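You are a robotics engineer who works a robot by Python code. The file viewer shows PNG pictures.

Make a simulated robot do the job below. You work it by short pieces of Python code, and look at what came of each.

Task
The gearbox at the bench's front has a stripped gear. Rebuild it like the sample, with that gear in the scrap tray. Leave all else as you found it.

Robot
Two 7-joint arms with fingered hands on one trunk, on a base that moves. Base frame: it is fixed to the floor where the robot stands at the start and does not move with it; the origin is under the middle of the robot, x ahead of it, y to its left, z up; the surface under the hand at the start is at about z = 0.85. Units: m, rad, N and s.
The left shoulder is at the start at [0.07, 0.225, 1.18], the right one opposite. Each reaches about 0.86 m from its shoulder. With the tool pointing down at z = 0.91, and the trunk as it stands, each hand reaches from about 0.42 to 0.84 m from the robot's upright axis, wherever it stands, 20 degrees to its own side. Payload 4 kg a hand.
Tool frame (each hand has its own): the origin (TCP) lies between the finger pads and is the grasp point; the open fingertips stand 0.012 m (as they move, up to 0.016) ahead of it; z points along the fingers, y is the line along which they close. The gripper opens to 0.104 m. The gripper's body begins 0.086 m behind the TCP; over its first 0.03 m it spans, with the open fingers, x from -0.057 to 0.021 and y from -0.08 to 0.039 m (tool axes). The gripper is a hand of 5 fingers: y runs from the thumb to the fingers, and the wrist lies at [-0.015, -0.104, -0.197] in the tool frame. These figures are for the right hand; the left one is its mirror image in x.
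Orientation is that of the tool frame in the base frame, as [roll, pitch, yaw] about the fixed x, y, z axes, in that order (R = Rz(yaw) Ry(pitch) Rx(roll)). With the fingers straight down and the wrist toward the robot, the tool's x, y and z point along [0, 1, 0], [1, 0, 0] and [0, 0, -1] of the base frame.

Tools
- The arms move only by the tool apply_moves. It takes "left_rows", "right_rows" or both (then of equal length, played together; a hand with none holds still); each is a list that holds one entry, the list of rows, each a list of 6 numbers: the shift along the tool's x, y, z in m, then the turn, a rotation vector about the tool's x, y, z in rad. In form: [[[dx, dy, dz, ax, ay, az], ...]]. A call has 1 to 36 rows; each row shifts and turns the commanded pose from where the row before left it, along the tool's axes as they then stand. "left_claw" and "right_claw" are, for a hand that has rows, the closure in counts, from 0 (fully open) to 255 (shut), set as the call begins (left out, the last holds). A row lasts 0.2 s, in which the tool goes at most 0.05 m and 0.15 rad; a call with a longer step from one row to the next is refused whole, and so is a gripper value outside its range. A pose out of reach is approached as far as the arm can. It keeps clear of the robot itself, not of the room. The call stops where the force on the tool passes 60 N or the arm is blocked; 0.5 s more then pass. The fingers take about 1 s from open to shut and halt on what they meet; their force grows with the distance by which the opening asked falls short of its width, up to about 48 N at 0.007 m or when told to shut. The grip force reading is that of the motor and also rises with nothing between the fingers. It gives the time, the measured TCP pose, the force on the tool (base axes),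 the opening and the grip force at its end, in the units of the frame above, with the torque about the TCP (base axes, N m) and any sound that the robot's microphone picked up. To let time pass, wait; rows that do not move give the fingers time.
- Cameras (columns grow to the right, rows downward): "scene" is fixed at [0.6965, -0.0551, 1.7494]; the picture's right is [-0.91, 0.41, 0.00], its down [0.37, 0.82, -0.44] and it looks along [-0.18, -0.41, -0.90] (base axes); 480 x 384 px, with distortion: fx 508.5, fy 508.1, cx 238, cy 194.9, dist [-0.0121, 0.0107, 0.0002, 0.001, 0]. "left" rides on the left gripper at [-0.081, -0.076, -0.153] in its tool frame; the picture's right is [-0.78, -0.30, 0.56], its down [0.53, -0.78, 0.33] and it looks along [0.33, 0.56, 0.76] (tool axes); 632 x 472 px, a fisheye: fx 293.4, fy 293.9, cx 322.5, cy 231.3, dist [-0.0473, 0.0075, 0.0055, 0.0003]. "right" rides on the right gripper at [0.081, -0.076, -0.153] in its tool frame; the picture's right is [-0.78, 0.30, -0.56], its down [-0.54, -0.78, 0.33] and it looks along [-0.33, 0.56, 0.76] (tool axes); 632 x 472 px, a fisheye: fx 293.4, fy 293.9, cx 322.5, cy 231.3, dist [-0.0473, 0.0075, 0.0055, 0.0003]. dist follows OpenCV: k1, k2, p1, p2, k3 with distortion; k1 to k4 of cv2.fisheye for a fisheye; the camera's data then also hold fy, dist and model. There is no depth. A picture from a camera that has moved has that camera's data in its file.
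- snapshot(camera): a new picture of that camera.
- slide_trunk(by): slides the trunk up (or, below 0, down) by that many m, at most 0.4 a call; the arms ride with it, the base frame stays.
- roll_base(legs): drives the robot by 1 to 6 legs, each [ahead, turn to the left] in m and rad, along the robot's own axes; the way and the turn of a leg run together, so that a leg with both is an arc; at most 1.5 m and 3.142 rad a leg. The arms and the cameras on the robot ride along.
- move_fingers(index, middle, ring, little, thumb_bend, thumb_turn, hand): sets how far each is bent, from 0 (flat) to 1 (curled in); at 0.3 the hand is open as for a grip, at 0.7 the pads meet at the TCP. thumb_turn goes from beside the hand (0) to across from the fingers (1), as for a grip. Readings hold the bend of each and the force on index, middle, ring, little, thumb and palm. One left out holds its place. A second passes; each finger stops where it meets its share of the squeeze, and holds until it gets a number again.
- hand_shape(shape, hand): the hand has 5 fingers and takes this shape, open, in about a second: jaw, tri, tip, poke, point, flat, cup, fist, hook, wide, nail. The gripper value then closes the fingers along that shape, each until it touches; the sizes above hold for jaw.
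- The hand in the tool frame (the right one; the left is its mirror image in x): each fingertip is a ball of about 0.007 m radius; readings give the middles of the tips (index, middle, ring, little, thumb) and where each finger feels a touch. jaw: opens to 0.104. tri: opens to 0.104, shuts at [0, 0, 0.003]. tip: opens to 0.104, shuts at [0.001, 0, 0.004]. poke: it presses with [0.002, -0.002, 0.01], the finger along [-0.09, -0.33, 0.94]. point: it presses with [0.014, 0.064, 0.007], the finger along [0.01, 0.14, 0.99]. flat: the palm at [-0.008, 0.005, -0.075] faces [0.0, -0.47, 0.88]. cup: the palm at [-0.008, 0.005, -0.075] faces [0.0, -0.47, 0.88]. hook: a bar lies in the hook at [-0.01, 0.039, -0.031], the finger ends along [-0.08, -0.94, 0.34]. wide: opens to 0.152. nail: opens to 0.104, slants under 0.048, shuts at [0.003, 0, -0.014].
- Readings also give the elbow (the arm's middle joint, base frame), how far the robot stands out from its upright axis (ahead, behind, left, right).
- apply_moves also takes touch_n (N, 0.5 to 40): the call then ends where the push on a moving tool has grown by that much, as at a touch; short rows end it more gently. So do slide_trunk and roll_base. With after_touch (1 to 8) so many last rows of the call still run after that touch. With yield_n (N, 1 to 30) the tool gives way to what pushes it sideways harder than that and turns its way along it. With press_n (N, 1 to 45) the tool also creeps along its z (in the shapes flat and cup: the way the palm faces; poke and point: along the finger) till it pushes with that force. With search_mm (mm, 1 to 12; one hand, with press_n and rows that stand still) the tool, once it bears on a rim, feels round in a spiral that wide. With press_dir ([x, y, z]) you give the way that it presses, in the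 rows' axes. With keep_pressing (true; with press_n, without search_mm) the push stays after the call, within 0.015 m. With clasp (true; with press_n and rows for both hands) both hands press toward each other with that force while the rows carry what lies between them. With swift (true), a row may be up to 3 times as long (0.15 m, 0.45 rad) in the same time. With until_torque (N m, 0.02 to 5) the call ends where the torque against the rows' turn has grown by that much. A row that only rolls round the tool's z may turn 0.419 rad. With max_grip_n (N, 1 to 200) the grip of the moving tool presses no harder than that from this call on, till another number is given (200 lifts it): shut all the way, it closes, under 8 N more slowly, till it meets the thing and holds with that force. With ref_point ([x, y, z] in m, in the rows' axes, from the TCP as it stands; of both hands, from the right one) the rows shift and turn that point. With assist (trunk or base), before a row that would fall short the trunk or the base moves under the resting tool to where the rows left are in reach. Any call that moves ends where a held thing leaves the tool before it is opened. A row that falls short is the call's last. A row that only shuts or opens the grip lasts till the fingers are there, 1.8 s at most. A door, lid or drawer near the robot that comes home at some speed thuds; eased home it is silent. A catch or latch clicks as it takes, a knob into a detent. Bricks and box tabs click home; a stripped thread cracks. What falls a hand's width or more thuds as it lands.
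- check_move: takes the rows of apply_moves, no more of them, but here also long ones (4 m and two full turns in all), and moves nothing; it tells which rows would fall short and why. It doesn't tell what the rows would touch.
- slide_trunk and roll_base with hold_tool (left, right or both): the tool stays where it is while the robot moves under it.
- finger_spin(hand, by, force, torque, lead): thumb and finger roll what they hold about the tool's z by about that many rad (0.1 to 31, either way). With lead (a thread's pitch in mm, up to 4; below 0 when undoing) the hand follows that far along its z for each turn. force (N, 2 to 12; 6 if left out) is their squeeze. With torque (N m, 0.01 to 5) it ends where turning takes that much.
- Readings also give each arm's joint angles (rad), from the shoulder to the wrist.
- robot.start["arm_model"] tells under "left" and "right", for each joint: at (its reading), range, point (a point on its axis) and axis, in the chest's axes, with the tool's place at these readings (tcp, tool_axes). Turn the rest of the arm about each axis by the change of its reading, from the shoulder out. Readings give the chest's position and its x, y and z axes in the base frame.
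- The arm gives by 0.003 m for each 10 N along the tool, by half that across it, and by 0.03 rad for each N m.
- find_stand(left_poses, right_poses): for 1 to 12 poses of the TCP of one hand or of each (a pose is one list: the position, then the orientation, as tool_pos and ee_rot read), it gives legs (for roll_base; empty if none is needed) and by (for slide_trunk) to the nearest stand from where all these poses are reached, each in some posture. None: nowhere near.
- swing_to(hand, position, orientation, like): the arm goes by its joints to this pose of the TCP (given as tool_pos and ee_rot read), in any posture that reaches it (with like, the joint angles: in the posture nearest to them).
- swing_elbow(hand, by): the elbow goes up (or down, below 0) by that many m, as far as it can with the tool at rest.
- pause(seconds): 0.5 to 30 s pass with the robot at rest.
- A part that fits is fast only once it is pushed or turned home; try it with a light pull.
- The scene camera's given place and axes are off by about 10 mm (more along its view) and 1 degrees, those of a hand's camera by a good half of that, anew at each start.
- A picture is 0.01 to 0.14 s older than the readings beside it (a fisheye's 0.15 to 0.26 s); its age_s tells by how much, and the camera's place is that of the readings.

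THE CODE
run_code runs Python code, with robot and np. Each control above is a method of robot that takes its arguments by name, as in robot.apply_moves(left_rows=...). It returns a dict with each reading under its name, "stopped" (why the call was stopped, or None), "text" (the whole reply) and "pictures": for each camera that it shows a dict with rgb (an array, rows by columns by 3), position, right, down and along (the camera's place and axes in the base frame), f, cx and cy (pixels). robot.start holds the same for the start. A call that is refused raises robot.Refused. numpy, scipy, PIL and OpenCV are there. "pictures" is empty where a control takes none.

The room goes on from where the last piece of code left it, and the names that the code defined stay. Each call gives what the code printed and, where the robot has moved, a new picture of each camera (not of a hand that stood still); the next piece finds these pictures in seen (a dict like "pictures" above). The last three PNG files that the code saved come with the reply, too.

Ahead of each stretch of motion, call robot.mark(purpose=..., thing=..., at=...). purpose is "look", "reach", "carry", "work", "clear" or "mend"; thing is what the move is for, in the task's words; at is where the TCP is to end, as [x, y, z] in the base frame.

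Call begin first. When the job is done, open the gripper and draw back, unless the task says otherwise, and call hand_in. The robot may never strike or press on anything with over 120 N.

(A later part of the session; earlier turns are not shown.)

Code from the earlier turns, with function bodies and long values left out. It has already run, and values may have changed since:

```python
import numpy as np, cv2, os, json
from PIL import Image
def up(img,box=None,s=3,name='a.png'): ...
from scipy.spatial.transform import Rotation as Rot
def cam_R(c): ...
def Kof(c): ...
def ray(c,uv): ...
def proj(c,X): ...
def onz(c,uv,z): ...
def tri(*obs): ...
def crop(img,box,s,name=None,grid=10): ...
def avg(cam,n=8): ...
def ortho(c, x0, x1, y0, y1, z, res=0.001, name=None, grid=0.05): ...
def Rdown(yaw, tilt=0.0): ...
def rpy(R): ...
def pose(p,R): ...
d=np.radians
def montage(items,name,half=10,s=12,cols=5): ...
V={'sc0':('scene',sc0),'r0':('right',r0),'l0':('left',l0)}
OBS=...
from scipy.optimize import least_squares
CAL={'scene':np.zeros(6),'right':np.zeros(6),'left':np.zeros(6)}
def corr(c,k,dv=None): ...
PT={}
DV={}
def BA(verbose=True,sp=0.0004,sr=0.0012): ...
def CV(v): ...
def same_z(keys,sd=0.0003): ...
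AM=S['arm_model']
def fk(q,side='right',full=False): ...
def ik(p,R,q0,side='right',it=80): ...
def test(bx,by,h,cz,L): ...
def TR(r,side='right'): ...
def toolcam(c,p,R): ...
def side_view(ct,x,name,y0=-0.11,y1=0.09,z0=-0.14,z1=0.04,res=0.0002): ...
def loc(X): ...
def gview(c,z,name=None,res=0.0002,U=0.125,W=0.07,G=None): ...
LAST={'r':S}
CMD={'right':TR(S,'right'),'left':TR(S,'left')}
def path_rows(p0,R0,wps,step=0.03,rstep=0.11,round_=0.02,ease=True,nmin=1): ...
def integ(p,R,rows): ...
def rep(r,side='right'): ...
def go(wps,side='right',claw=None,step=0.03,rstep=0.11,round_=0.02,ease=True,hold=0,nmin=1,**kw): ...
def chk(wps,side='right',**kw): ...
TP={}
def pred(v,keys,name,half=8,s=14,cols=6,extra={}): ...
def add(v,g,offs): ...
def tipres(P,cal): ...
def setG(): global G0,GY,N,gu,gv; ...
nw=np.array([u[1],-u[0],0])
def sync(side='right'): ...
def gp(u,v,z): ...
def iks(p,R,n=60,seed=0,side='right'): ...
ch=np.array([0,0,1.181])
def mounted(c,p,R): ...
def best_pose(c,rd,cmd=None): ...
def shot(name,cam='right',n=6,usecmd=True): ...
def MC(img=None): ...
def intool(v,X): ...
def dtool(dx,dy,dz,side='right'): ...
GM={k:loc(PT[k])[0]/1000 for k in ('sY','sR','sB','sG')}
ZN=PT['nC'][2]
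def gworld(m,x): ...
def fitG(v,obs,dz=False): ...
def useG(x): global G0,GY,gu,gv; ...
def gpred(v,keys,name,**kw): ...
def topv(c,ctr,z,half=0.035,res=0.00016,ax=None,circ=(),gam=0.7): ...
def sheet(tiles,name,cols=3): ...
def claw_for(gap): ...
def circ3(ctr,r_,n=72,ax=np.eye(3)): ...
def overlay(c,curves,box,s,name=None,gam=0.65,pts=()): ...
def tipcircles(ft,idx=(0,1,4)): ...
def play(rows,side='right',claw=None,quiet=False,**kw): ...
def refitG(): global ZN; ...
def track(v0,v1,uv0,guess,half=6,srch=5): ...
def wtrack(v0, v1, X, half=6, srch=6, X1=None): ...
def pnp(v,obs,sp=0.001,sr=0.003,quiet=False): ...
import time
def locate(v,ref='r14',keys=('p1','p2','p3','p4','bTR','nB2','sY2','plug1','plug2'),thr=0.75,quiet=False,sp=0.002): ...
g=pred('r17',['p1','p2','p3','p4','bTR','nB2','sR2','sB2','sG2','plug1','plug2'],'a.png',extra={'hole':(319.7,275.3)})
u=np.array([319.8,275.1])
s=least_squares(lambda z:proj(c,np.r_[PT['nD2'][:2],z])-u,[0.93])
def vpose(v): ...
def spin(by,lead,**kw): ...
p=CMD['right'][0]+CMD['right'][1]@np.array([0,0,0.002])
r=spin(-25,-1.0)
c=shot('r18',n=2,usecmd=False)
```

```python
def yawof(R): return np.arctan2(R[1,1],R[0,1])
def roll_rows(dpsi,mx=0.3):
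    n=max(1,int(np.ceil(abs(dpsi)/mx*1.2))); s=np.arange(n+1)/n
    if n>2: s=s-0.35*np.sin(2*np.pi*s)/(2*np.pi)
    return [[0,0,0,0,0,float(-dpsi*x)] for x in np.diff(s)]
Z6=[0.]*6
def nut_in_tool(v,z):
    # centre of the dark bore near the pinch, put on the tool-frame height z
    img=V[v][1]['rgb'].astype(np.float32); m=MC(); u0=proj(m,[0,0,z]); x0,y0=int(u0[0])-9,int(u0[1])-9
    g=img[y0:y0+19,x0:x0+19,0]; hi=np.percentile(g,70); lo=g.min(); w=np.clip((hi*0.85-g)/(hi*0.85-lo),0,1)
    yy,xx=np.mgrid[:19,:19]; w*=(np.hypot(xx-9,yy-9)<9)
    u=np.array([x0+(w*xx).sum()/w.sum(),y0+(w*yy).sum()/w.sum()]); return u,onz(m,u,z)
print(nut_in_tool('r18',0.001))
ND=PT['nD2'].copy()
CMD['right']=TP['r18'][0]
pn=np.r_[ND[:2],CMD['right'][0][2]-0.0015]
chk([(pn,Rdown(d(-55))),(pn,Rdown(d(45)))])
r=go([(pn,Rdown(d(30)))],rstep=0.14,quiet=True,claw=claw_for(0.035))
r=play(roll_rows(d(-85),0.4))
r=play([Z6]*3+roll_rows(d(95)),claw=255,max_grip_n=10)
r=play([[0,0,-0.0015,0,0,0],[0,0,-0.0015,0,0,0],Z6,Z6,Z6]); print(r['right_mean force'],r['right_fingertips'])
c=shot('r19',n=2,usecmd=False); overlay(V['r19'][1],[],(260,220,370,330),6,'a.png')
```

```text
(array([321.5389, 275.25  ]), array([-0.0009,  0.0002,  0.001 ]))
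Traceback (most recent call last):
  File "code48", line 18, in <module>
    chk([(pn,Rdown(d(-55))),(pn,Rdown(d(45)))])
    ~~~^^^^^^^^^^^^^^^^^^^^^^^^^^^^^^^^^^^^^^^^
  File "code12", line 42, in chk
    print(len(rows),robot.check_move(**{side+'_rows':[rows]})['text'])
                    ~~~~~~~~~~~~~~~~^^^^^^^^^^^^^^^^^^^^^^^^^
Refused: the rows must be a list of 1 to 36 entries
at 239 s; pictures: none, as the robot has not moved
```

```python
chk([(pn,Rdown(d(-55))),(pn,Rdown(d(45)))],rstep=0.5)
def wind(p,psi,claw,mx=0.38,pre=0):
    p0,R0=CMD['right']; y0=yawof(R0); y1=y0+np.clip(psi-y0,-0.08,0.08)
    rows=[Z6]*pre+path_rows(p0,R0,[(p,Rdown(y1))],0.01,0.15,0,False)
    if abs(psi-y1)>1e-4: rows+=roll_rows(psi-y1,mx)
    return play(rows,claw=claw)
r=wind(pn,d(-55),claw_for(0.035))
r=play([Z6]*3+roll_rows(d(95)),claw=255,max_grip_n=10)
r=play([[0,0,-0.0015,0,0,0],[0,0,-0.0015,0,0,0],Z6,Z6,Z6]); print(r['right_mean force'],r['right_fingertips'])
c=shot('r19',n=2,usecmd=False); overlay(V['r19'][1],[],(260,220,370,330),6,'a.png')
```

```text
9 every row is in reach
right fingertips at the last pose, as now bent (base frame): [[0.663, -0.429, 0.933], [0.65, -0.453, 0.985], [0.66, -0.467, 0.993], [0.667, -0.475, 0.999], [0.631, -0.46, 0.934]]
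t=241.2 stop: None | p [ 0.6477 -0.4433  0.9373] yaw -55.1 err [0.7 1.7 1.5] [-0.34 -0.38 -0.05] F [0.6, -0.3, -0.2] T [-0.02, 0.0, -0.02] gap 0.0353 ff [0.0, 0.0, 0.0, 0.0, 0.1, 0.1]
t=244.4 stop: None | p [ 0.6481 -0.4428  0.9374] yaw 40.2 err [1.1 2.2 1.6] [ 0.23 -0.    0.23] F [-0.8, -0.6, -0.3] T [0.0, 0.01, 0.04] gap 0.0208 ff [9.2, 0.0, 0.0, 0.0, 9.5, 0.0]
t=245.4 stop: None | p [ 0.648  -0.444   0.9398] yaw 40.1 err [1. 1. 1.] [0.2  0.12 0.06] F [0.2, 0.8, -0.2] T [0.0, 0.01, -0.02] gap 0.0207 ff [9.3, 0.0, 0.0, 0.0, 9.2, 0.0]
[-0.22, 0.3, -0.12] [[-0.0005, 0.0167, 0.0042], [-0.0081, -0.0018, -0.059], [-0.0247, -0.0049, -0.0651], [-0.0364, -0.0051, -0.0709], [-0.0004, -0.0182, 0.0033]]
at 245 s; pictures: scene, right, a.png
```

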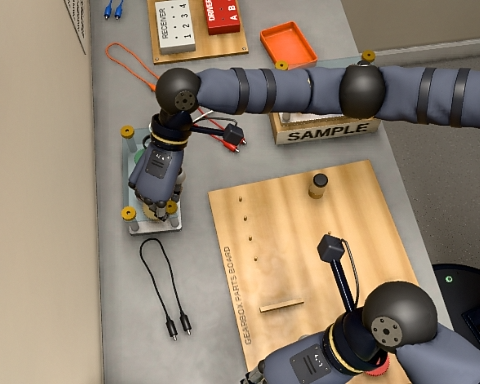

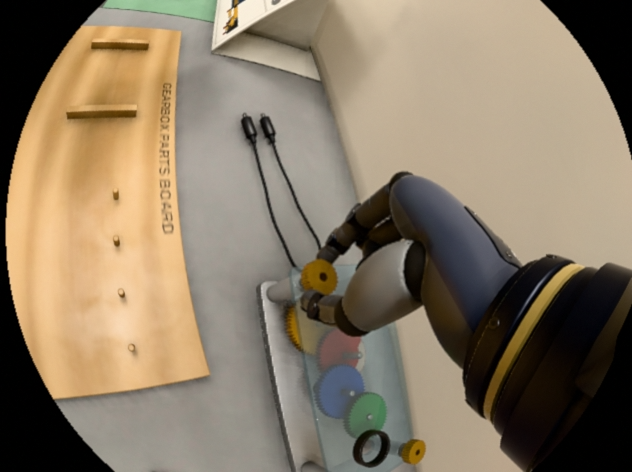

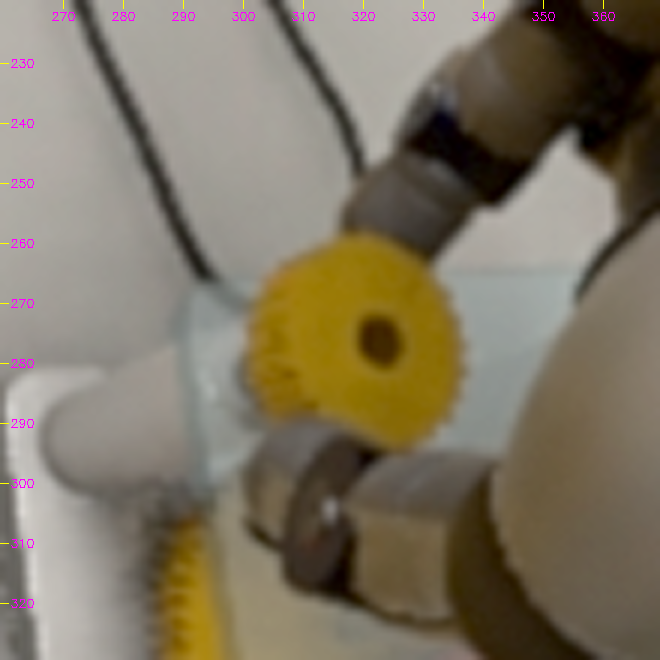

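```python
YP=d(0)
def hover_peg(k,h=0.036): return (np.r_[PT[k][:2],PT[k][2]+h],Rdown(YP))
robot.mark(purpose='carry',thing='thumb nut',at=[float(PT['p1'][0]),float(PT['p1'][1]),0.871])
up_=dtool(0,0,-0.022)
r=go([up_,(np.array([0.585,-0.39,0.955]),Rdown(d(15))),hover_peg('p1')],step=0.025,round_=0.012,hold=2)
c=shot('r20',n=3)
g=pred('r20',['p1','p2','p3','p4','g1','g2','g3','bTL','r1a','r1b'],'a.png'); print(nut_in_tool('r20',0.0))
overlay(MC(c['rgb']),[circ3(nut_in_tool('r20',0.0)[1],0.014),circ3(nut_in_tool('r20',0.0)[1]+[0,0,0.009],0.014)],(270,235,360,320),9,'b.png')
```

```text
t=248.2 stop: stopped in row 12 (right hand): the arm was blocked (forearm on something o | p [ 0.5454 -0.3297  0.9186] yaw 3.2 err [0. 0. 0.] [0. 0. 0.] F [0.3, 0.3, -0.7] T [0.01, -0.01, 0.0] gap 0.0207 ff [9.2, 0.0, 0.1, 0.0, 9.2, 0.0]
   >> the right forearm leant on something, up to 34 N
(array([323.0325, 276.5414]), array([-0.0018, -0.0006,  0.    ]))
at 248 s; pictures: scene, right, a.png, b.png
```

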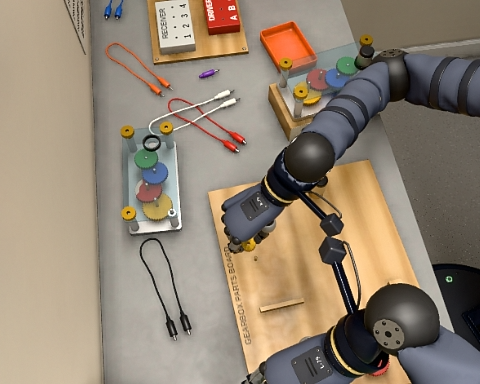

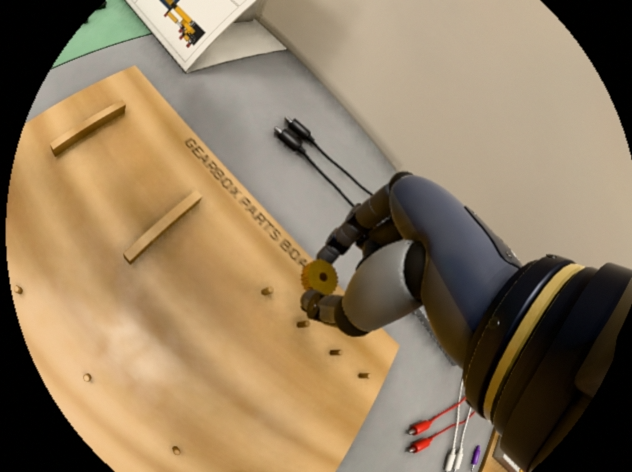

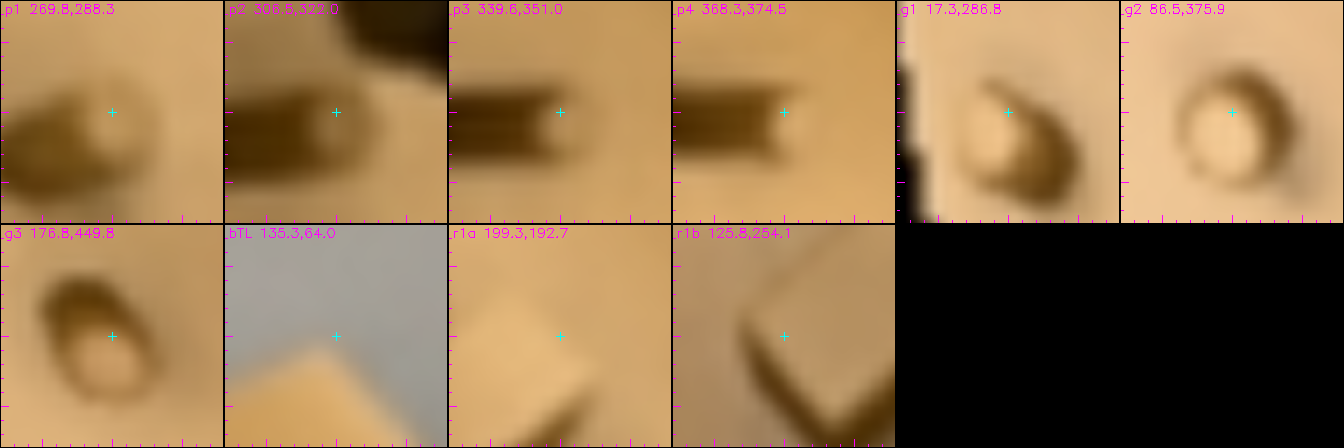

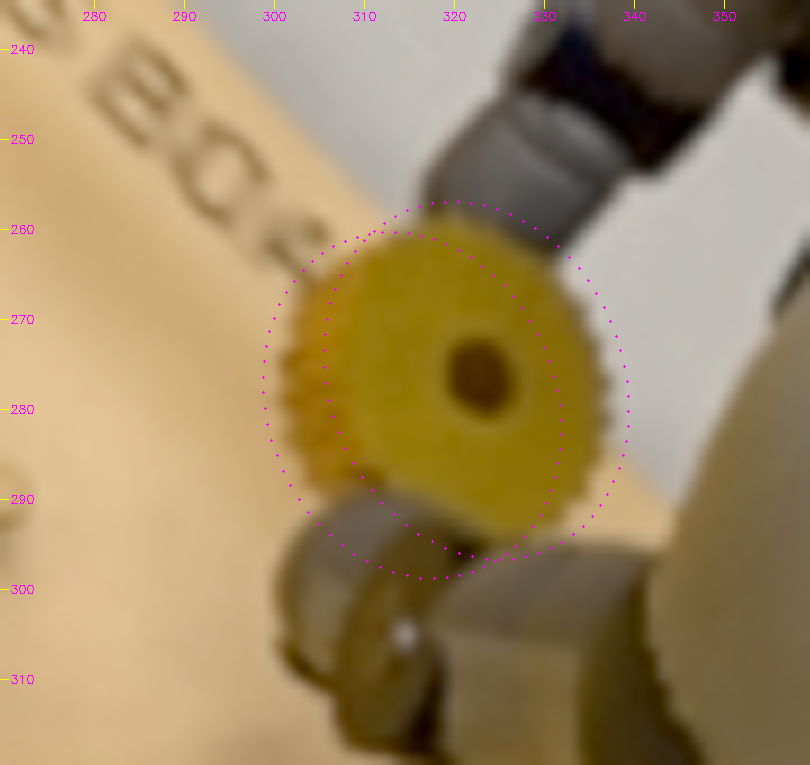

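```python
r=LAST['r']; print([l for l in r['text'].split('\n') if not l.startswith('left')])
c=shot('sc5','scene',3)
Image.fromarray(np.hstack([crop(V[k][1]['rgb'],(250,10,430,200),4) for k in ('sc4','sc5')])).save('a.png')
q=np.array(r['right_joint angles']); T,Rt,ax,pt=fk(q,full=True); print(pt+ch)
```

```text
['clock: 248.2', 'right_tool_pos: [0.5454, -0.3297, 0.9186]', 'right_ee_rot: [3.137, 0.008, 1.627]', 'right_wrist_force: [0.3, 0.3, -0.7]', 'right_ft_torque: [0.01, -0.01, 0.0]', 'right_finger_gap: 0.0207', 'right_gripper_force: 9.8', 'right_shape: tip', 'right_bend: [0.62, 1.0, 1.0, 1.0, 0.61, 1.0]', 'right_finger forces: [9.2, 0.0, 0.1, 0.0, 9.2, 0.0]', 'right_fingertips: [[-0.0005, 0.0167, 0.0042], [-0.0081, -0.0018, -0.059], [-0.0247, -0.0049, -0.0651], [-0.0364, -0.0051, -0.0709], [-0.0004, -0.0182, 0.0033]]', 'right_touch: [[0.0003, 0.0119, 0.0036], -, -, -, [-0.0003, -0.0134, 0.0031]]', 'right_joint angles: [0.496, 0.949, -0.382, 1.929, 0.81, -1.339, 0.468]', 'right_elbow: [0.1769, -0.489, 1.0169]', "right joints allow a turn about the tool's z of: [1.047, -3.316]", 'the right forearm leant on something, up to 34 N', 'trunk travel left (down, up): [-0.676, 0.264]', 'robot x, y, heading: [-0.0001, 0.0011, -0.003]', 'stands out: [0.679, 0.27, 0.308, 0.567]', 'chest position: [-0.0008, 0.0027, 1.1809]', 'chest axes: [[1.0, -0.0004, -0.0002], [0.0004, 1.0, -0.0027], [0.0003, 0.0027, 1.0]]', 'stops so far: 1', 'stopped in row 12 (right hand): the arm was blocked (forearm on something outside); the commanded pose is now the measured one']
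[[ 0.0698 -0.1547  1.1811]
 [ 0.0698 -0.2247  1.1811]
 [ 0.0973 -0.3052  1.1304]
 [ 0.1805 -0.4886  1.0156]
 [ 0.272  -0.4539  1.0414]
 [ 0.4411 -0.351   1.1139]
 [ 0.4744 -0.3491  1.0701]]
at 248 s; pictures: a.png
```

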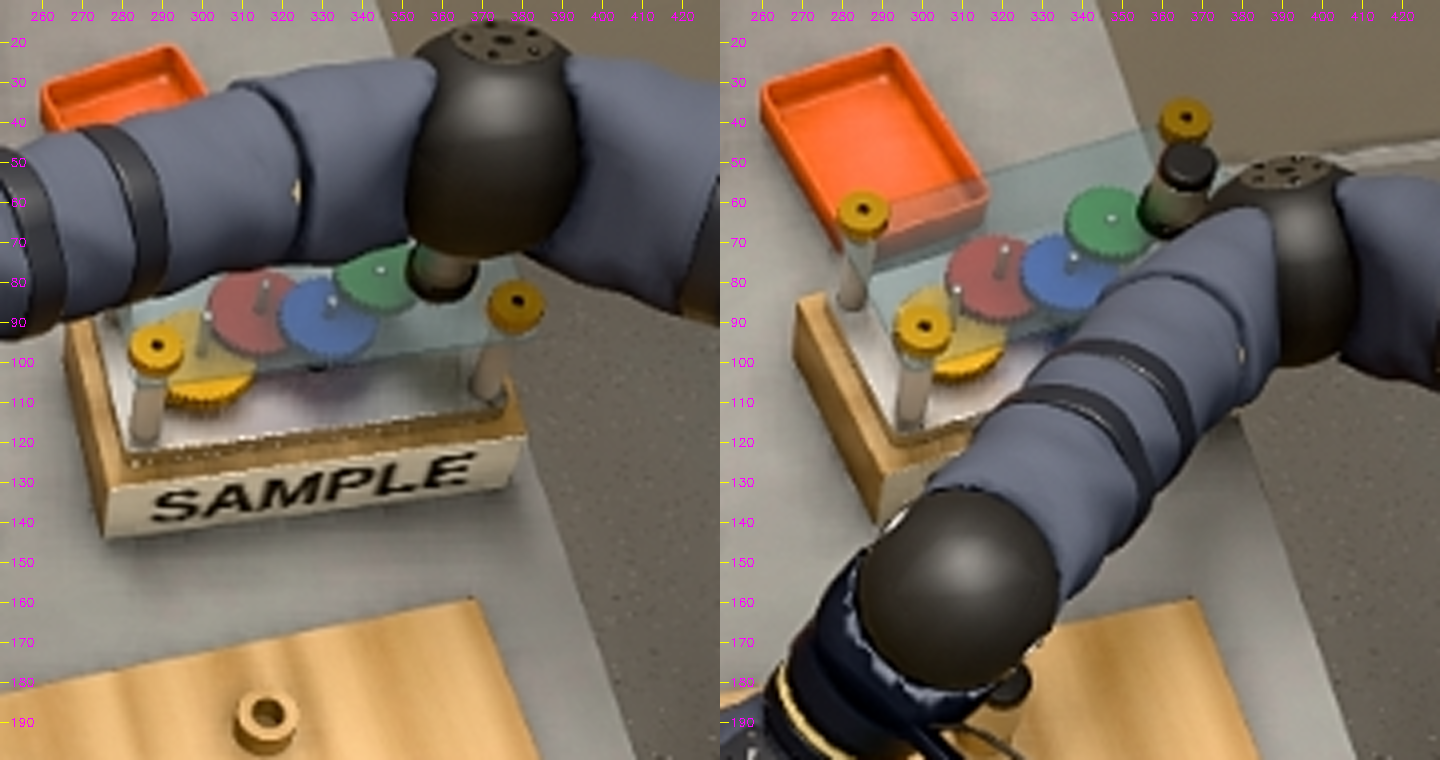

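```python
robot.mark(purpose='mend',thing='elbow clear of the sample',at=[0.545,-0.33,0.978])
r=robot.slide_trunk(by=0.06); LAST['r']=r; CMD['right']=(CMD['right'][0]+[0,0,0.06],CMD['right'][1]); rep(r); print(r['right_elbow'],r['chest position'],r['chest axes'])
c=shot('sc6','scene',2)
r=robot.swing_elbow(hand='right',by=0.12); LAST['r']=r; rep(r); print(r['right_elbow'],r['right_joint angles'])
c=shot('sc7','scene',3)
Image.fromarray(np.hstack([crop(V[k][1]['rgb'],(250,10,430,200),4) for k in ('sc6','sc7')])).save('a.png')
```

```text
t=249.5 stop: None | p [ 0.5462 -0.3328  0.9761] yaw 3.4 err [ 0.8 -3.1 -2.5] [0.28 0.13 0.23] F [0.8, 0.1, -0.7] T [-0.02, -0.04, -0.01] gap 0.0203 ff [8.7, 0.0, 0.0, 0.0, 8.7, 0.1]
[0.179, -0.4894, 1.0725] [0.001, -0.0004, 1.2395] [[1.0, 0.0, -0.0004], [0.0, 1.0, 0.0], [0.0004, 0.0, 1.0]]
t=251.2 stop: None | p [ 0.5459 -0.333   0.9764] yaw 3.5 err [ 0.5 -3.3 -2.2] [0.29 0.02 0.23] F [-0.6, 0.0, -0.3] T [0.0, 0.01, -0.01] gap 0.0203 ff [8.6, 0.1, 0.0, 0.1, 8.6, 0.0]
[0.1859, -0.5278, 1.1918] [1.126, 1.232, -1.257, 1.925, 0.969, -1.011, 0.75]
at 251 s; pictures: scene, right, left, a.png
```

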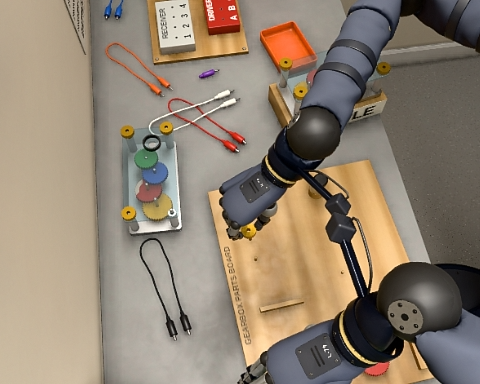

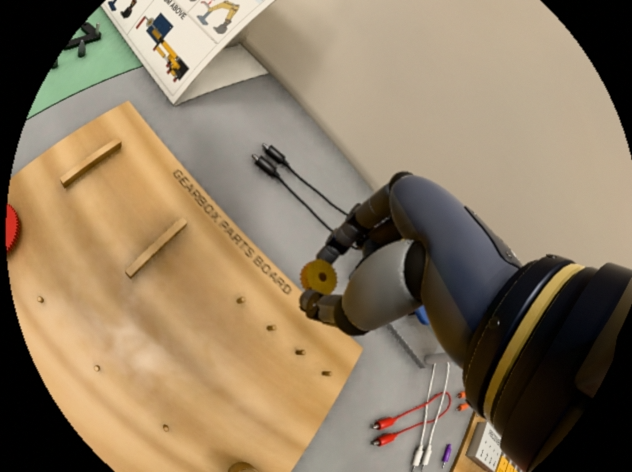

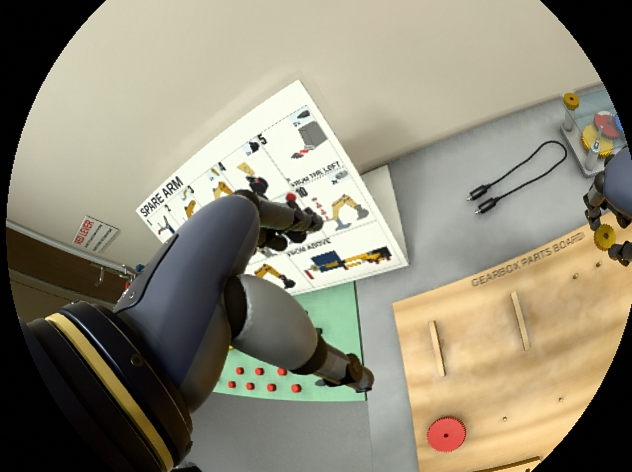

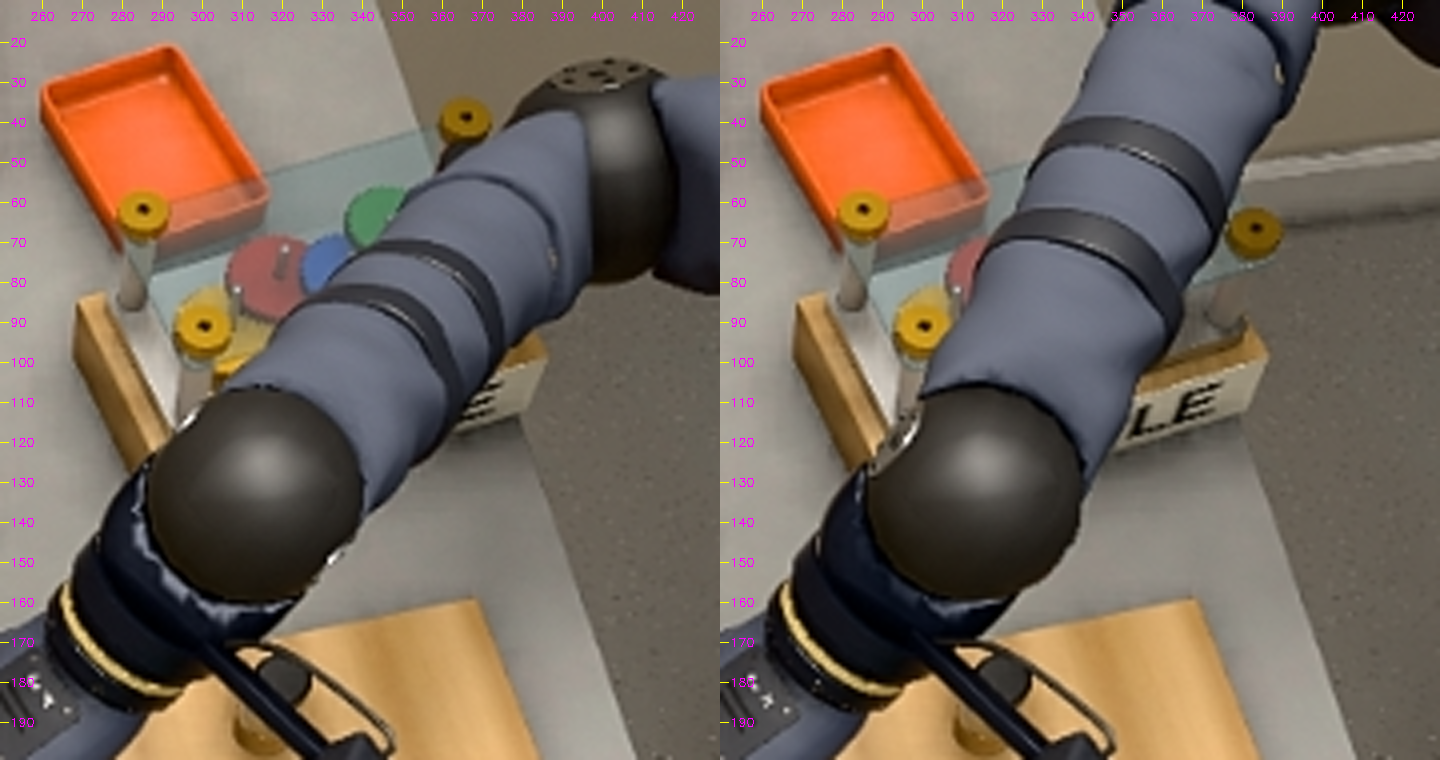

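```python
s_=CV('sc0'); zs=PT['snut'][2]
A0=onz(s_,[(281.3,65),(289,95.8),(368.3,54.3),(379,84.6)],zs); A1=onz(s_,[(285.2,61.8),(300.5,90.8),(365.8,38.6),(383.5,66.5)],zs)
ang=lambda A:np.degrees(np.arctan2(*(A[0]+A[1]-A[2]-A[3])[[1,0]]))
print(A0,A1,A1.mean(0)-A0.mean(0),ang(A0),ang(A1))
def sim_ik(q,poses,chz,k=0.0,side='right'):
    q=np.array(q,float); rg=np.array(AM[side]['range']); mid=rg.mean(1); w=(rg[:,1]-rg[:,0])/2; out=[]
    for p,R in poses:
        for it in range(3):
            T,Rt,ax,pt=fk(q,side,True)
            e=np.r_[p-[0,0,chz]-T,0.3*Rot.from_matrix(R@Rt.T).as_rotvec()]
            J=np.r_[np.cross(ax,T-pt).T,0.3*ax.T]; Jp=J.T@np.linalg.inv(J@J.T+1e-5*np.eye(6))
            q=np.clip(q+Jp@e+(np.eye(7)-Jp@J)@(-k*((q-mid)/w)),rg[:,0],rg[:,1])
        out.append(q.copy())
    return np.array(out)
def poses_of(p,R,rows):
    out=[]
    for w in rows:
        for s in (0.5,1): out.append(integ(p,R,[list(np.array(w)*s)]))
        p,R=out[-1]
    return out
tests=[([1.278,1.124,-0.946,1.349,1.058,-1.318,0.487],[(np.array([0.6959,-0.5412,0.9366]),Rdown(d(-19.8)))],[1.225,0.857,-0.953,0.827,1.007,-1.04,0.262]),
([1.178,1.105,-0.929,1.037,1.157,-1.089,0.194],[(np.array([0.63,-0.596,0.994]),Rdown(d(-18))),(np.array([0.55,-0.53,1.0]),Rdown(0)),(np.array([0.389,-0.406,0.98]),Rdown(d(45))),(np.array([0.3673,-0.3974,0.934]),Rdown(d(45)))],[0.93,1.843,-1.23,2.11,2.014,-0.71,-0.752]),
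([0.93,1.843,-1.23,2.11,2.014,-0.71,-0.752],[(np.array([0.50,-0.42,0.985]),Rdown(d(15))),(np.array([0.646,-0.446,0.953]),Rdown(d(-10)))],[1.114,1.037,-0.974,1.379,1.03,-1.134,0.475]),
([1.038,0.752,-0.412,0.852,1.309,-1.468,-0.983],[(np.array([0.647,-0.445,0.96]),Rdown(d(40))),(np.array([0.585,-0.39,0.955]),Rdown(d(15))),(np.array([0.5454,-0.3297,0.9186]),Rdown(d(3)))],[0.496,0.949,-0.382,1.929,0.81,-1.339,0.468])]
for q0,w,q1 in tests:
    p,R=fk(q0); p=p+ch; ps=poses_of(p,R,path_rows(p,R,w))
    print('true',np.array(q1),fk(q1,full=True)[3][3]+ch)
    for k in (0,0.01):
        q=sim_ik(q0,ps,1.181,k)[-1]; print('  k',k,np.round(q,2),fk(q,full=True)[3][3]+ch)
```

```text
[[ 0.3403 -0.6189  0.9824]
 [ 0.3608 -0.5461  0.9824]
 [ 0.171  -0.5713  0.9824]
 [ 0.1916 -0.4979  0.9824]] [[ 0.3297 -0.623   0.9824]
 [ 0.3354 -0.5475  0.9824]
 [ 0.1542 -0.6089  0.9824]
 [ 0.16   -0.5323  0.9824]] [-0.0211 -0.0193  0.    ] -15.808494030629223 -4.765356653919788
true [ 1.225  0.857 -0.953  0.827  1.007 -1.04   0.262] [ 0.2886 -0.4635  1.1147]
  k 0 [ 1.23  0.86 -0.99  0.83  1.03 -1.02  0.27] [ 0.2873 -0.4651  1.116 ]
  k 0.01 [ 1.2   0.85 -0.89  0.83  0.98 -1.05  0.25] [ 0.2884 -0.462   1.1087]
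true [ 0.93   1.843 -1.23   2.11   2.014 -0.71  -0.752] [ 0.0172 -0.5476  1.2287]
  k 0 [ 0.89  1.85 -1.2   2.11  2.03 -0.7  -0.76] [ 0.0177 -0.5471  1.2326]
  k 0.01 [ 0.78  1.86 -1.11  2.11  2.07 -0.67 -0.79] [ 0.0213 -0.5459  1.2429]
true [ 1.114  1.037 -0.974  1.379  1.03  -1.134  0.475] [ 0.2383 -0.5004  1.1109]
  k 0 [ 1.12  1.04 -0.99  1.38  1.04 -1.12  0.47] [ 0.2378 -0.5012  1.1128]
  k 0.01 [ 1.05  1.01 -0.87  1.38  0.99 -1.17  0.44] [ 0.239  -0.4966  1.099 ]
true [ 0.496  0.949 -0.382  1.929  0.81  -1.339  0.468] [ 0.1805 -0.4886  1.0156]
  k 0 [ 0.49  0.93 -0.36  1.93  0.8  -1.37  0.46] [ 0.1824 -0.4846  1.0105]
  k 0.01 [ 0.5   0.94 -0.38  1.93  0.81 -1.35  0.47] [ 0.1822 -0.4875  1.0149]
at 251 s; pictures: none, as the robot has not moved
```

```python
SAMPLE0=A0.copy(); SAMPLE1=A1.copy()
def chest(r=None):
    r=r or LAST['r']; h=r['robot x, y, heading'][2]+0.003
    return np.array([r['robot x, y, heading'][0],r['robot x, y, heading'][1]-0.0011,r['chest position'][2]]),Rot.from_euler('z',h).as_matrix()
OBST=[(np.array([0.13,-0.645,0.85]),np.array([0.365,-0.495,1.012]))]
WALL=0.891
def boxd(X,b): return np.linalg.norm(np.maximum(np.maximum(b[0]-X,X-b[1]),0),axis=-1)
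HANDPTS=np.array([[0.014,0.034,-0.07,0.011],[-0.047,0.028,-0.075,0.012],[-0.02,0.036,-0.04,0.012],[-0.047,0.03,-0.04,0.011],[0,0.04,-0.02,0.01],[0.081,-0.076,-0.153,0.03],[-0.015,-0.06,-0.13,0.045],[-0.015,-0.104,-0.197,0.055]])
def predict(rows,side='right',q0=None,cmd=None,cc=None):
    c0,Rz=cc or chest(); q0=q0 if q0 is not None else LAST['r'][side+'_joint angles']
    ps=poses_of(*(cmd or CMD[side]),rows); pl=[(Rz.T@(p-c0),Rz.T@R) for p,R in ps]
    Q=sim_ik(q0,pl,0.0,side=side); rg=np.array(AM[side]['range']); clr=9;wall=9;err=0;ez=9
    for q,(p,R),(p2,R2) in zip(Q,ps,pl):
        T,Rt,ax,pt=fk(q,side,True); err=max(err,np.linalg.norm(T-p2)); pt=pt@Rz.T+c0
        X=np.r_[np.linspace(pt[1],pt[3],6),np.linspace(pt[3],pt[5],8)]; H=p+HANDPTS[:,:3]@R.T
        for b in OBST: clr=min(clr,(boxd(X,b)-0.055).min(),(boxd(H,b)-HANDPTS[:,3]).min())
        wall=min(wall,(WALL-H@nw-HANDPTS[:,3]).min()); ez=min(ez,pt[3][2])
    mg=np.minimum(Q-rg[:,0],rg[:,1]-Q).min(0)
    return dict(q=Q[-1],clr=clr,wall=wall,err=err,ez=ez,mg=mg.min(),jm=int(mg.argmin())+1,elbow=pt[3],dq=np.abs(np.diff(np.r_[[q0],Q],axis=0)).max())
def fmt(o): return 'clr %.3f wall %.3f err %.4f ez %.2f mg %.2f(j%d) dq %.2f q %s'%(o['clr'],o['wall'],o['err'],o['ez'],o['mg'],o['jm'],o['dq'],np.round(o['q'],2))
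_play0=play
def play(rows,side='right',claw=None,quiet=False,force=False,**kw):
    if side=='right' and np.abs(np.array(rows)).sum()>0.012 and not force:
        o=predict(rows)
        if o['clr']<0.015 or o['wall']<0.006 or o['err']>0.003 or o['mg']<0.04: raise RuntimeError('not run: '+fmt(o))
    return _play0(rows,side,claw,quiet,**kw)
for h,cz in [(0,1.24),(0,1.18),(15,1.24),(15,1.2),(22,1.22)]:
    Rz=Rot.from_euler('z',d(h)).as_matrix(); s=''
    for k in ('nA','nB','nC'):
        ok=[]
        for psi in range(-100,61,10):
            q,e,mg=ik(Rz.T@(gp(*GM[k])-[0,0,cz]),Rz.T@Rdown(d(psi)),[1.3,0.9,-1.2,0.9,1.14,-0.94,0.3],it=25)
            if e<0.001 and q[3]>0.45 and mg>0.15: ok.append(psi)
        s+=' %s %s'%(k,(min(ok),max(ok)) if ok else None)
    print(h,cz,s)
```

```text
0 1.24  nA (-60, -30) nB (-100, 20) nC (-70, 10)
0 1.18  nA (-60, -20) nB (-100, 30) nC (-70, 20)
15 1.24  nA (-90, -10) nB (-100, 30) nC (-100, 30)
15 1.2  nA (-90, 0) nB (-100, 30) nC (-100, 40)
22 1.22  nA (-100, 0) nB (-100, 20) nC (-100, 40)
at 251 s; pictures: none, as the robot has not moved
```

```python
hp=hover_peg('p1',0.036)
robot.mark(purpose='carry',thing='thumb nut',at=[float(v) for v in hp[0]])
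r=robot.roll_base(legs=[[0.0,0.262]],hold_tool='right'); LAST['r']=r; CMD['right']=TR(r); CMD['left']=TR(r,'left'); rep(r)
print(r['robot x, y, heading'],r['chest position'],r['chest axes'],r['right_elbow'],r['right_joint angles'],r['left_tool_pos'])
c0,Rz=chest(); print(Rz@fk(r['right_joint angles'])[0]+c0)
YP=d(10); hp=hover_peg('p1',0.036)
print(fmt(predict(path_rows(*CMD['right'],[hp]))))
```

```text
t=254.4 stop: None | p [ 0.5458 -0.3329  0.9764] yaw 3.3 err [0. 0. 0.] [0. 0. 0.] F [-0.3, 0.0, -1.1] T [-0.02, 0.01, -0.01] gap 0.02 ff [9.3, 0.0, 0.1, 0.0, 9.4, 0.0]
[0.0032, 0.0006, 0.258] [0.0017, -0.0009, 1.241] [[0.966, 0.2585, -0.0003], [-0.2585, 0.966, 0.0001], [0.0003, -0.0001, 1.0]] [0.1952, -0.5223, 1.2606] [0.995, 1.695, -1.272, 2.084, 0.991, -0.812, 0.873] [0.6087, 0.0604, 1.1056]
[ 0.5492 -0.332   0.9766]
clr 0.108 wall 0.223 err 0.0000 ez 1.24 mg 0.42(j4) dq 0.03 q [ 0.9   1.63 -1.4   2.04  0.79 -0.62  0.94]
at 254 s; pictures: scene, left
```

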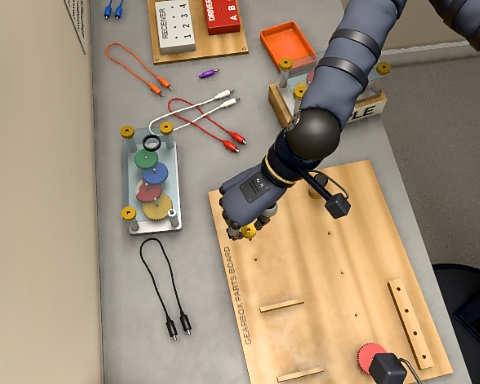

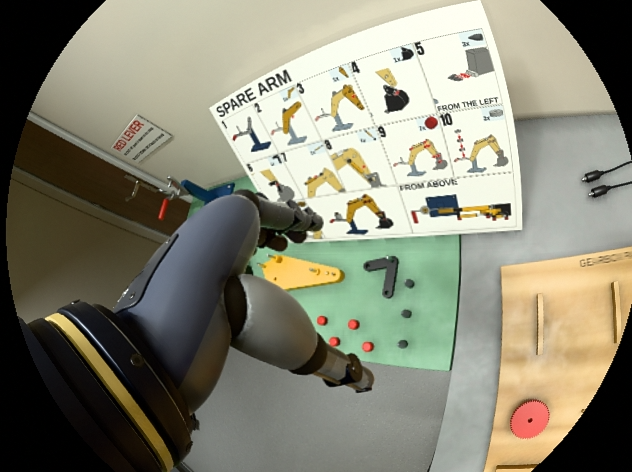

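```python
def chest(r=None):
    r=r or LAST['r']; return np.array([0.0,-0.0007,r['chest position'][2]]),Rot.from_euler('z',0.2615).as_matrix()
CMD['right']=(np.array([0.5454,-0.3315,0.977]),CMD['right'][1])
r=go([hp],step=0.022,hold=2)
c=shot('r21',n=3,usecmd=False)
g=pred('r21',['p1','p2','p3','p4','g1','g2','g3','bTL','bTR','plug1','plug2'],'a.png'); print(nut_in_tool('r21',0.0))
overlay(MC(c['rgb']),[circ3(nut_in_tool('r21',0.0)[1],0.012),circ3(nut_in_tool('r21',0.0)[1]+[0,0,0.009],0.012)],(270,235,360,320),9,'b.png')
```

```text
t=256.1 stop: None | p [ 0.5382 -0.3168  0.9056] yaw 10.2 err [1.2 0.  0.3] [-0.06  0.02  0.21] F [-0.2, 0.2, 0.4] T [0.01, 0.02, -0.02] gap 0.02 ff [9.3, 0.0, 0.0, 0.0, 9.3, 0.1]
(array([322.9251, 276.532 ]), array([-0.0017, -0.0006,  0.    ]))
at 256 s; pictures: scene, right, a.png, b.png
```

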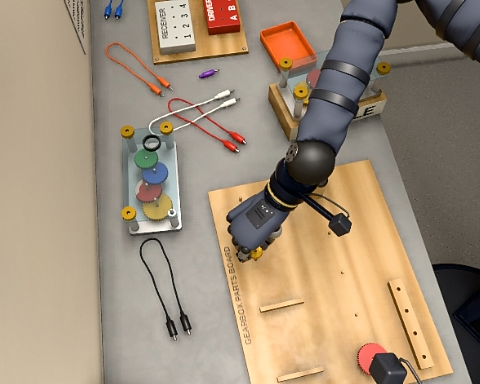

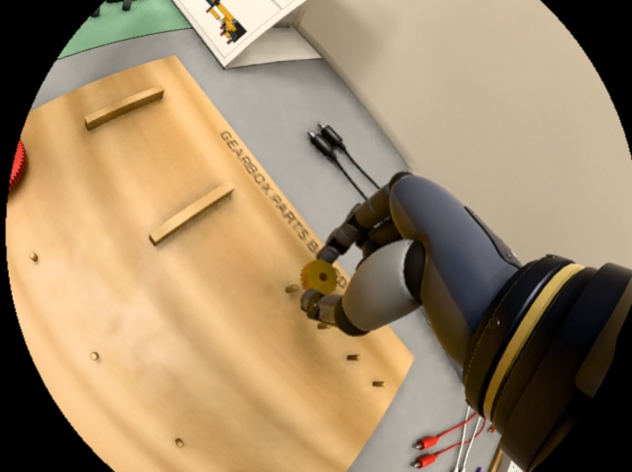

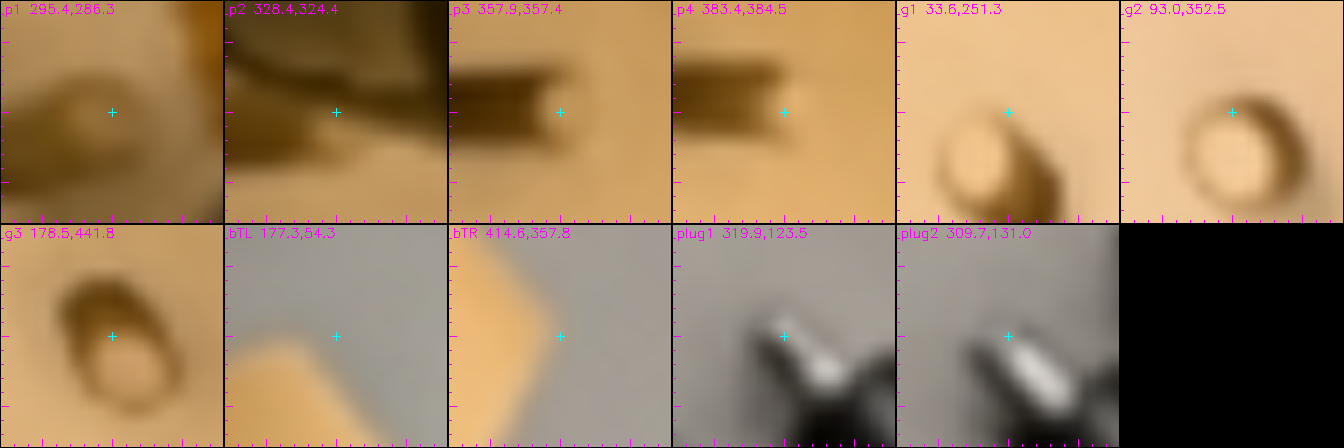

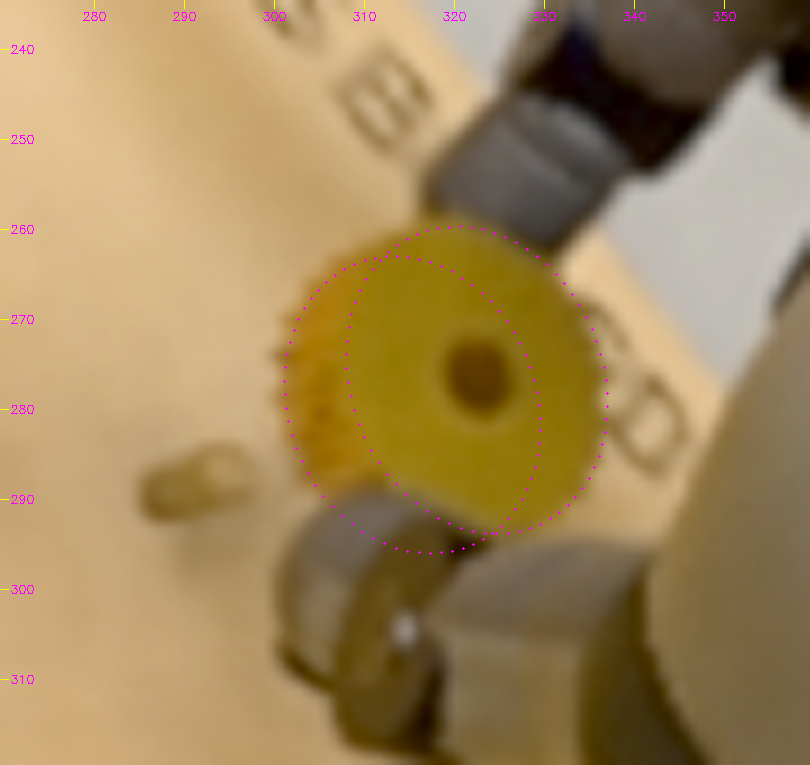

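```python
add('r21',g,{'p1':(-.75,.45),'p3':(.2,-.2),'p4':(.2,-.5),'g1':(-2.2,3.3),'g2':(-.1,3),'g3':(1.3,1.9),'bTL':(-2.7,-.2),'bTR':(-.1,-.6)})
OBS['r20']={'p1':(269.8+.3,288.3+.9),'p2':(306.5+.6,322+1),'p3':(339.6+.3,351+1.1),'p4':(368.3+.6,374.5+.9),'g1':(17.3-1.3,286.8+1.6),'g2':(86.5-.3,375.9+1.7),'g3':(176.8-.2,449.8+1.8),'bTL':(135.3-.9,64+.4)}
g20=pred('r20',['p1','p2','p3','p4','g1','g2','g3','bTL'],'a.png')
t0=time.time(); BA(False,sp=0.0008,sr=0.002); print(time.time()-t0,CAL); print({k:np.round(DV[k]*1000,1) for k in ('r14','r17','r20','r21')})
for k in ('p1','p2','p3','p4','g1','g2','g3','spare','ring','nD2','nB2','nC2','bTR'): print(k,PT[k])
refitG()
print(intool('r21',PT['p1']),nut_in_tool('r21',0.0), proj(CV('r21'),PT['p1']),OBS['r21']['p1'])
```

```text
16.70892572402954 {'scene': array([ 0.0043,  0.003 , -0.0158, -0.0009,  0.0023,  0.0035]), 'right': array([-0.0013,  0.0062, -0.0128,  0.0036,  0.0122,  0.0062]), 'left': array([-0.003 , -0.005 , -0.0002,  0.001 ,  0.0019, -0.0057])}
{'r14': array([-0.3, -0.2, -0.6,  0.9,  0.6, -0.8]), 'r17': array([-0.8, -0.1, -0.4, -0.3,  0.6,  1.5]), 'r20': array([ 0.4, -0.2, -0.5,  1.1, -0.9,  0.7]), 'r21': array([ 0.8,  0.5, -0.1, -0.5, -0.6, -8. ])}
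p1 [ 0.5367 -0.3168  0.8697]
p2 [ 0.5282 -0.3579  0.8701]
p3 [ 0.5195 -0.3992  0.8699]
p4 [ 0.511  -0.4404  0.8698]
g1 [ 0.4188 -0.1495  0.863 ]
g2 [ 0.4023 -0.2278  0.8629]
g3 [ 0.3861 -0.3064  0.8631]
spare [ 0.435  -0.0713  0.8736]
ring [ 0.3672 -0.3944  0.8755]
nD2 [ 0.6469 -0.4448  0.9326]
nB2 [ 0.5918 -0.6122  0.9327]
nC2 [ 0.7195 -0.4685  0.9327]
bTR [ 0.5627 -0.4853  0.8564]
[ 0.6557 -0.5404 -0.3177] [ 0.2  0.1 -0.3 -0.2  0.2 -0.1 -0.   0.1  0.1  0.  -0.1  0.  -0.1 -0. ]
[[ 0.0002 -0.0019  0.0353]] (array([322.9251, 276.532 ]), array([-0.0016, -0.0006,  0.    ])) [294.936  286.6314] (294.65, 286.75)
at 256 s; pictures: a.png
```

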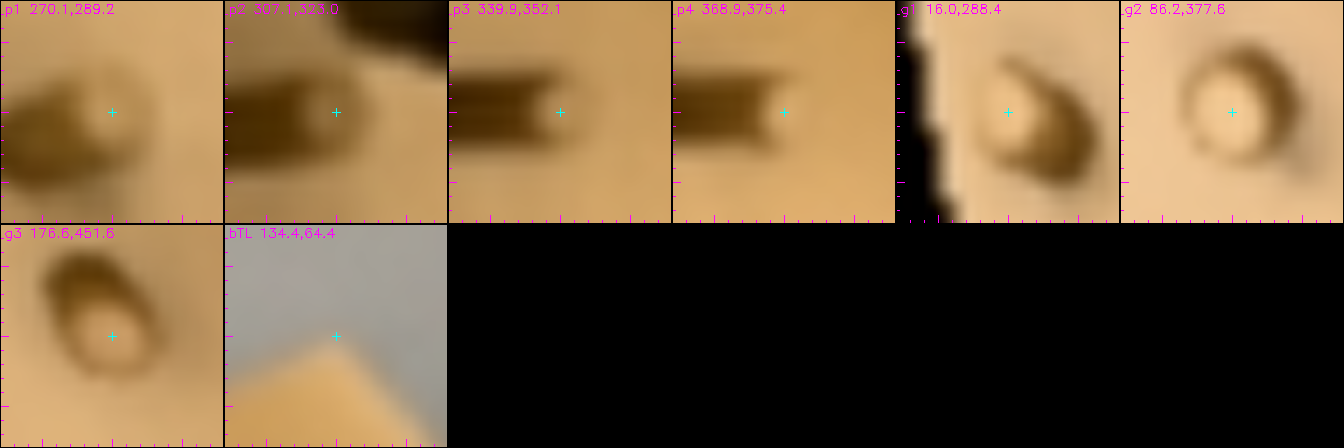

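```python
def lower(dx,dy,free,total,touch=2.0,step=0.003,fast=0.008):
    z0=CMD['right'][0][2]; p,R=CMD['right']
    a=dtool(dx,dy,free*0.6); b=dtool(dx,dy,free); e=dtool(dx,dy,total)
    rows=path_rows(p,R,[a,b],fast,0.1,0,False)+path_rows(*b,[e],step,0.1,0,False)
    r=play(rows,touch_n=touch); print('went down %.4f'%(z0-CMD['right'][0][2])); return r
r=lower(0.0018,-0.0013,0.015,0.038)
c=shot('r22',n=2,usecmd=False); overlay(c,[],(270,235,360,320),7,'b.png'); print(nut_in_tool('r22',0.0))
```

```text
t=258.9 stop: stopped in row 10 (right hand): the force on the tool changed by as much as | p [ 0.5365 -0.3161  0.8708] yaw 10.2 err [ 1.1 -0.8  0. ] [-0.06  0.02  0.21] F [-0.7, 0.7, 0.2] T [0.03, -0.01, -0.02] gap 0.0201 ff [10.2, 0.1, 0.1, 0.0, 9.5, 0.0]
went down 0.0345
(array([319.8612, 276.1439]), array([ 0.0007, -0.0015,  0.    ]))
at 259 s; pictures: scene, right, b.png
```

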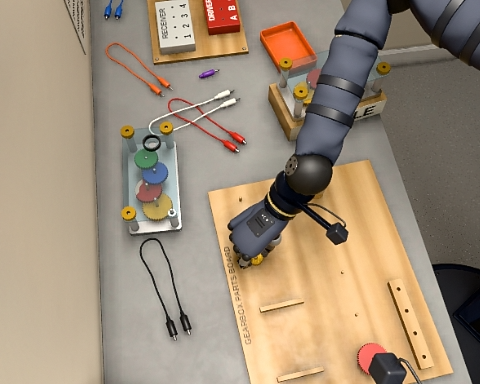

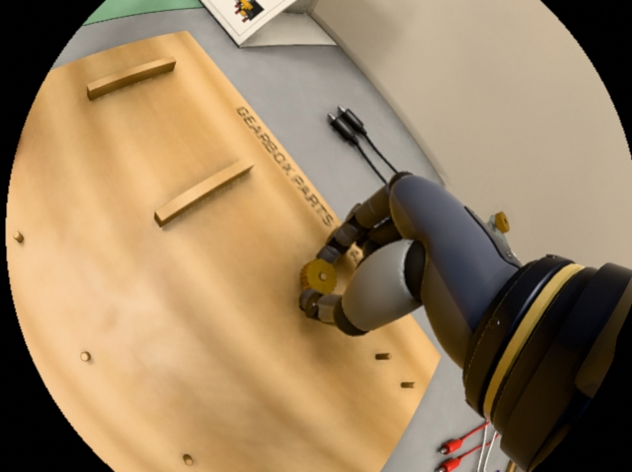

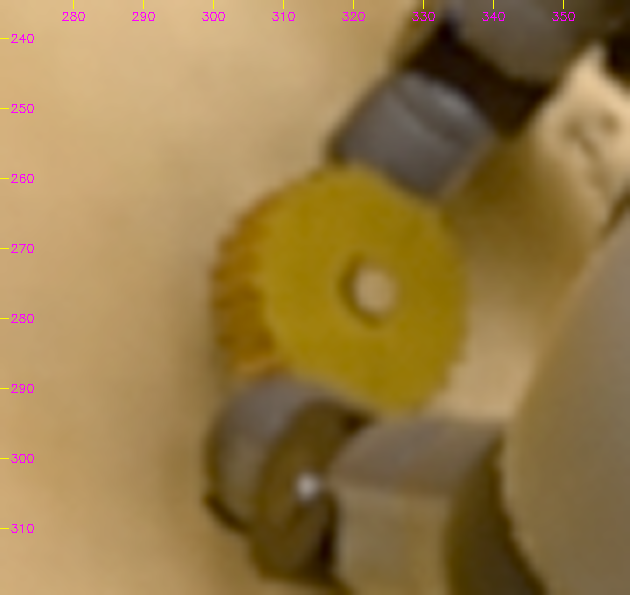

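```python
NUTPEG={'p1':CMD['right']}
def bore(v,Xt,win=8):
    img=V[v][1]['rgb'].astype(np.float32); m=MC(); u=proj(m,Xt)
    for it in range(3):
        x0,y0=int(round(u[0]))-win,int(round(u[1]))-win; n=2*win+1
        P_=img[y0:y0+n,x0:x0+n]; g=P_[...,0]-P_[...,2]; yy,xx=np.mgrid[:n,:n]; rr=np.hypot(xx+x0-u[0],yy+y0-u[1])
        hi=np.percentile(g[rr<win],75); w=np.clip((hi*0.85-g)/(hi*0.4),0,1)*(rr<(win if it==0 else 6))
        u=np.array([x0+(w*xx).sum()/w.sum(),y0+(w*yy).sum()/w.sum()])
    return u,onz(m,u,Xt[2])
def show_t(v,ctr,name=None,r1=0.012,box=(260,225,370,330),s=6,extra=()):
    return overlay(MC(V[v][1]['rgb']),[circ3(ctr,r1),circ3(ctr,0.003,16)]+list(extra),box,s,name)
def release(gap=0.040,thing='thumb nut',up=0.03):
    robot.mark(purpose='clear',thing=thing,at=[float(v) for v in dtool(0,0,-up)[0]])
    return play([Z6],claw=claw_for(gap),quiet=True)
def to_nut(k,psi,via):
    X=gp(*GM[k]); robot.mark(purpose='reach',thing='thumb nut',at=[float(v) for v in X])
    r=go(via+[(X+[0,0,0.045],Rdown(psi)),(X+[0,0,0.022],Rdown(psi))],step=0.028,rstep=0.14,round_=0.015,hold=2); print(r['right_joint angles'],r['right_elbow'])
    v='r%d'%len(V); shot(v,n=3); Xt=intool(v,X)[0]; u,b=bore(v,Xt); print(v,'pred',Xt,'seen',b); show_t(v,b,'a.png'); return b
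XC=gp(*GM['nC'])
via=[dtool(0,0,-0.03),(np.array([0.60,-0.38,0.975]),Rdown(d(-15)))]
rows=path_rows(*CMD['right'],via+[(XC+[0,0,0.045],Rdown(d(-70))),(XC,Rdown(d(-70)))],0.028,0.14)
print(fmt(predict(rows))); print(fmt(predict(rows+roll_rows(d(85))+roll_rows(d(-85))+roll_rows(d(85)))))
release()
b=to_nut('nC',d(-70),via)
```

```text
clr 0.093 wall 0.021 err 0.0000 ez 1.17 mg 0.50(j4) dq 0.06 q [ 1.14  1.02 -1.18  0.99  0.73 -1.39  1.52]
clr 0.093 wall 0.013 err 0.0000 ez 1.17 mg 0.50(j4) dq 0.28 q [ 1.03  1.2  -1.1   0.88  1.75 -0.83 -0.49]
t=264.4 stop: None | p [ 0.7201 -0.4697  0.956 ] yaw -69.9 err [ 0.9 -1.   1.4] [-0.15 -0.18  0.05] F [-1.1, 0.4, 0.4] T [0.0, 0.02, 0.04] gap 0.0388 ff [0.0, 0.0, 0.0, 0.0, 0.1, 0.0]
[1.178, 1.04, -1.183, 1.019, 0.733, -1.431, 1.497] [0.3646, -0.4197, 1.178]
r31 pred [-0.0006 -0.0016  0.0229] seen [-0.002  -0.0026  0.0229]
at 264 s; pictures: scene, right, a.png
```

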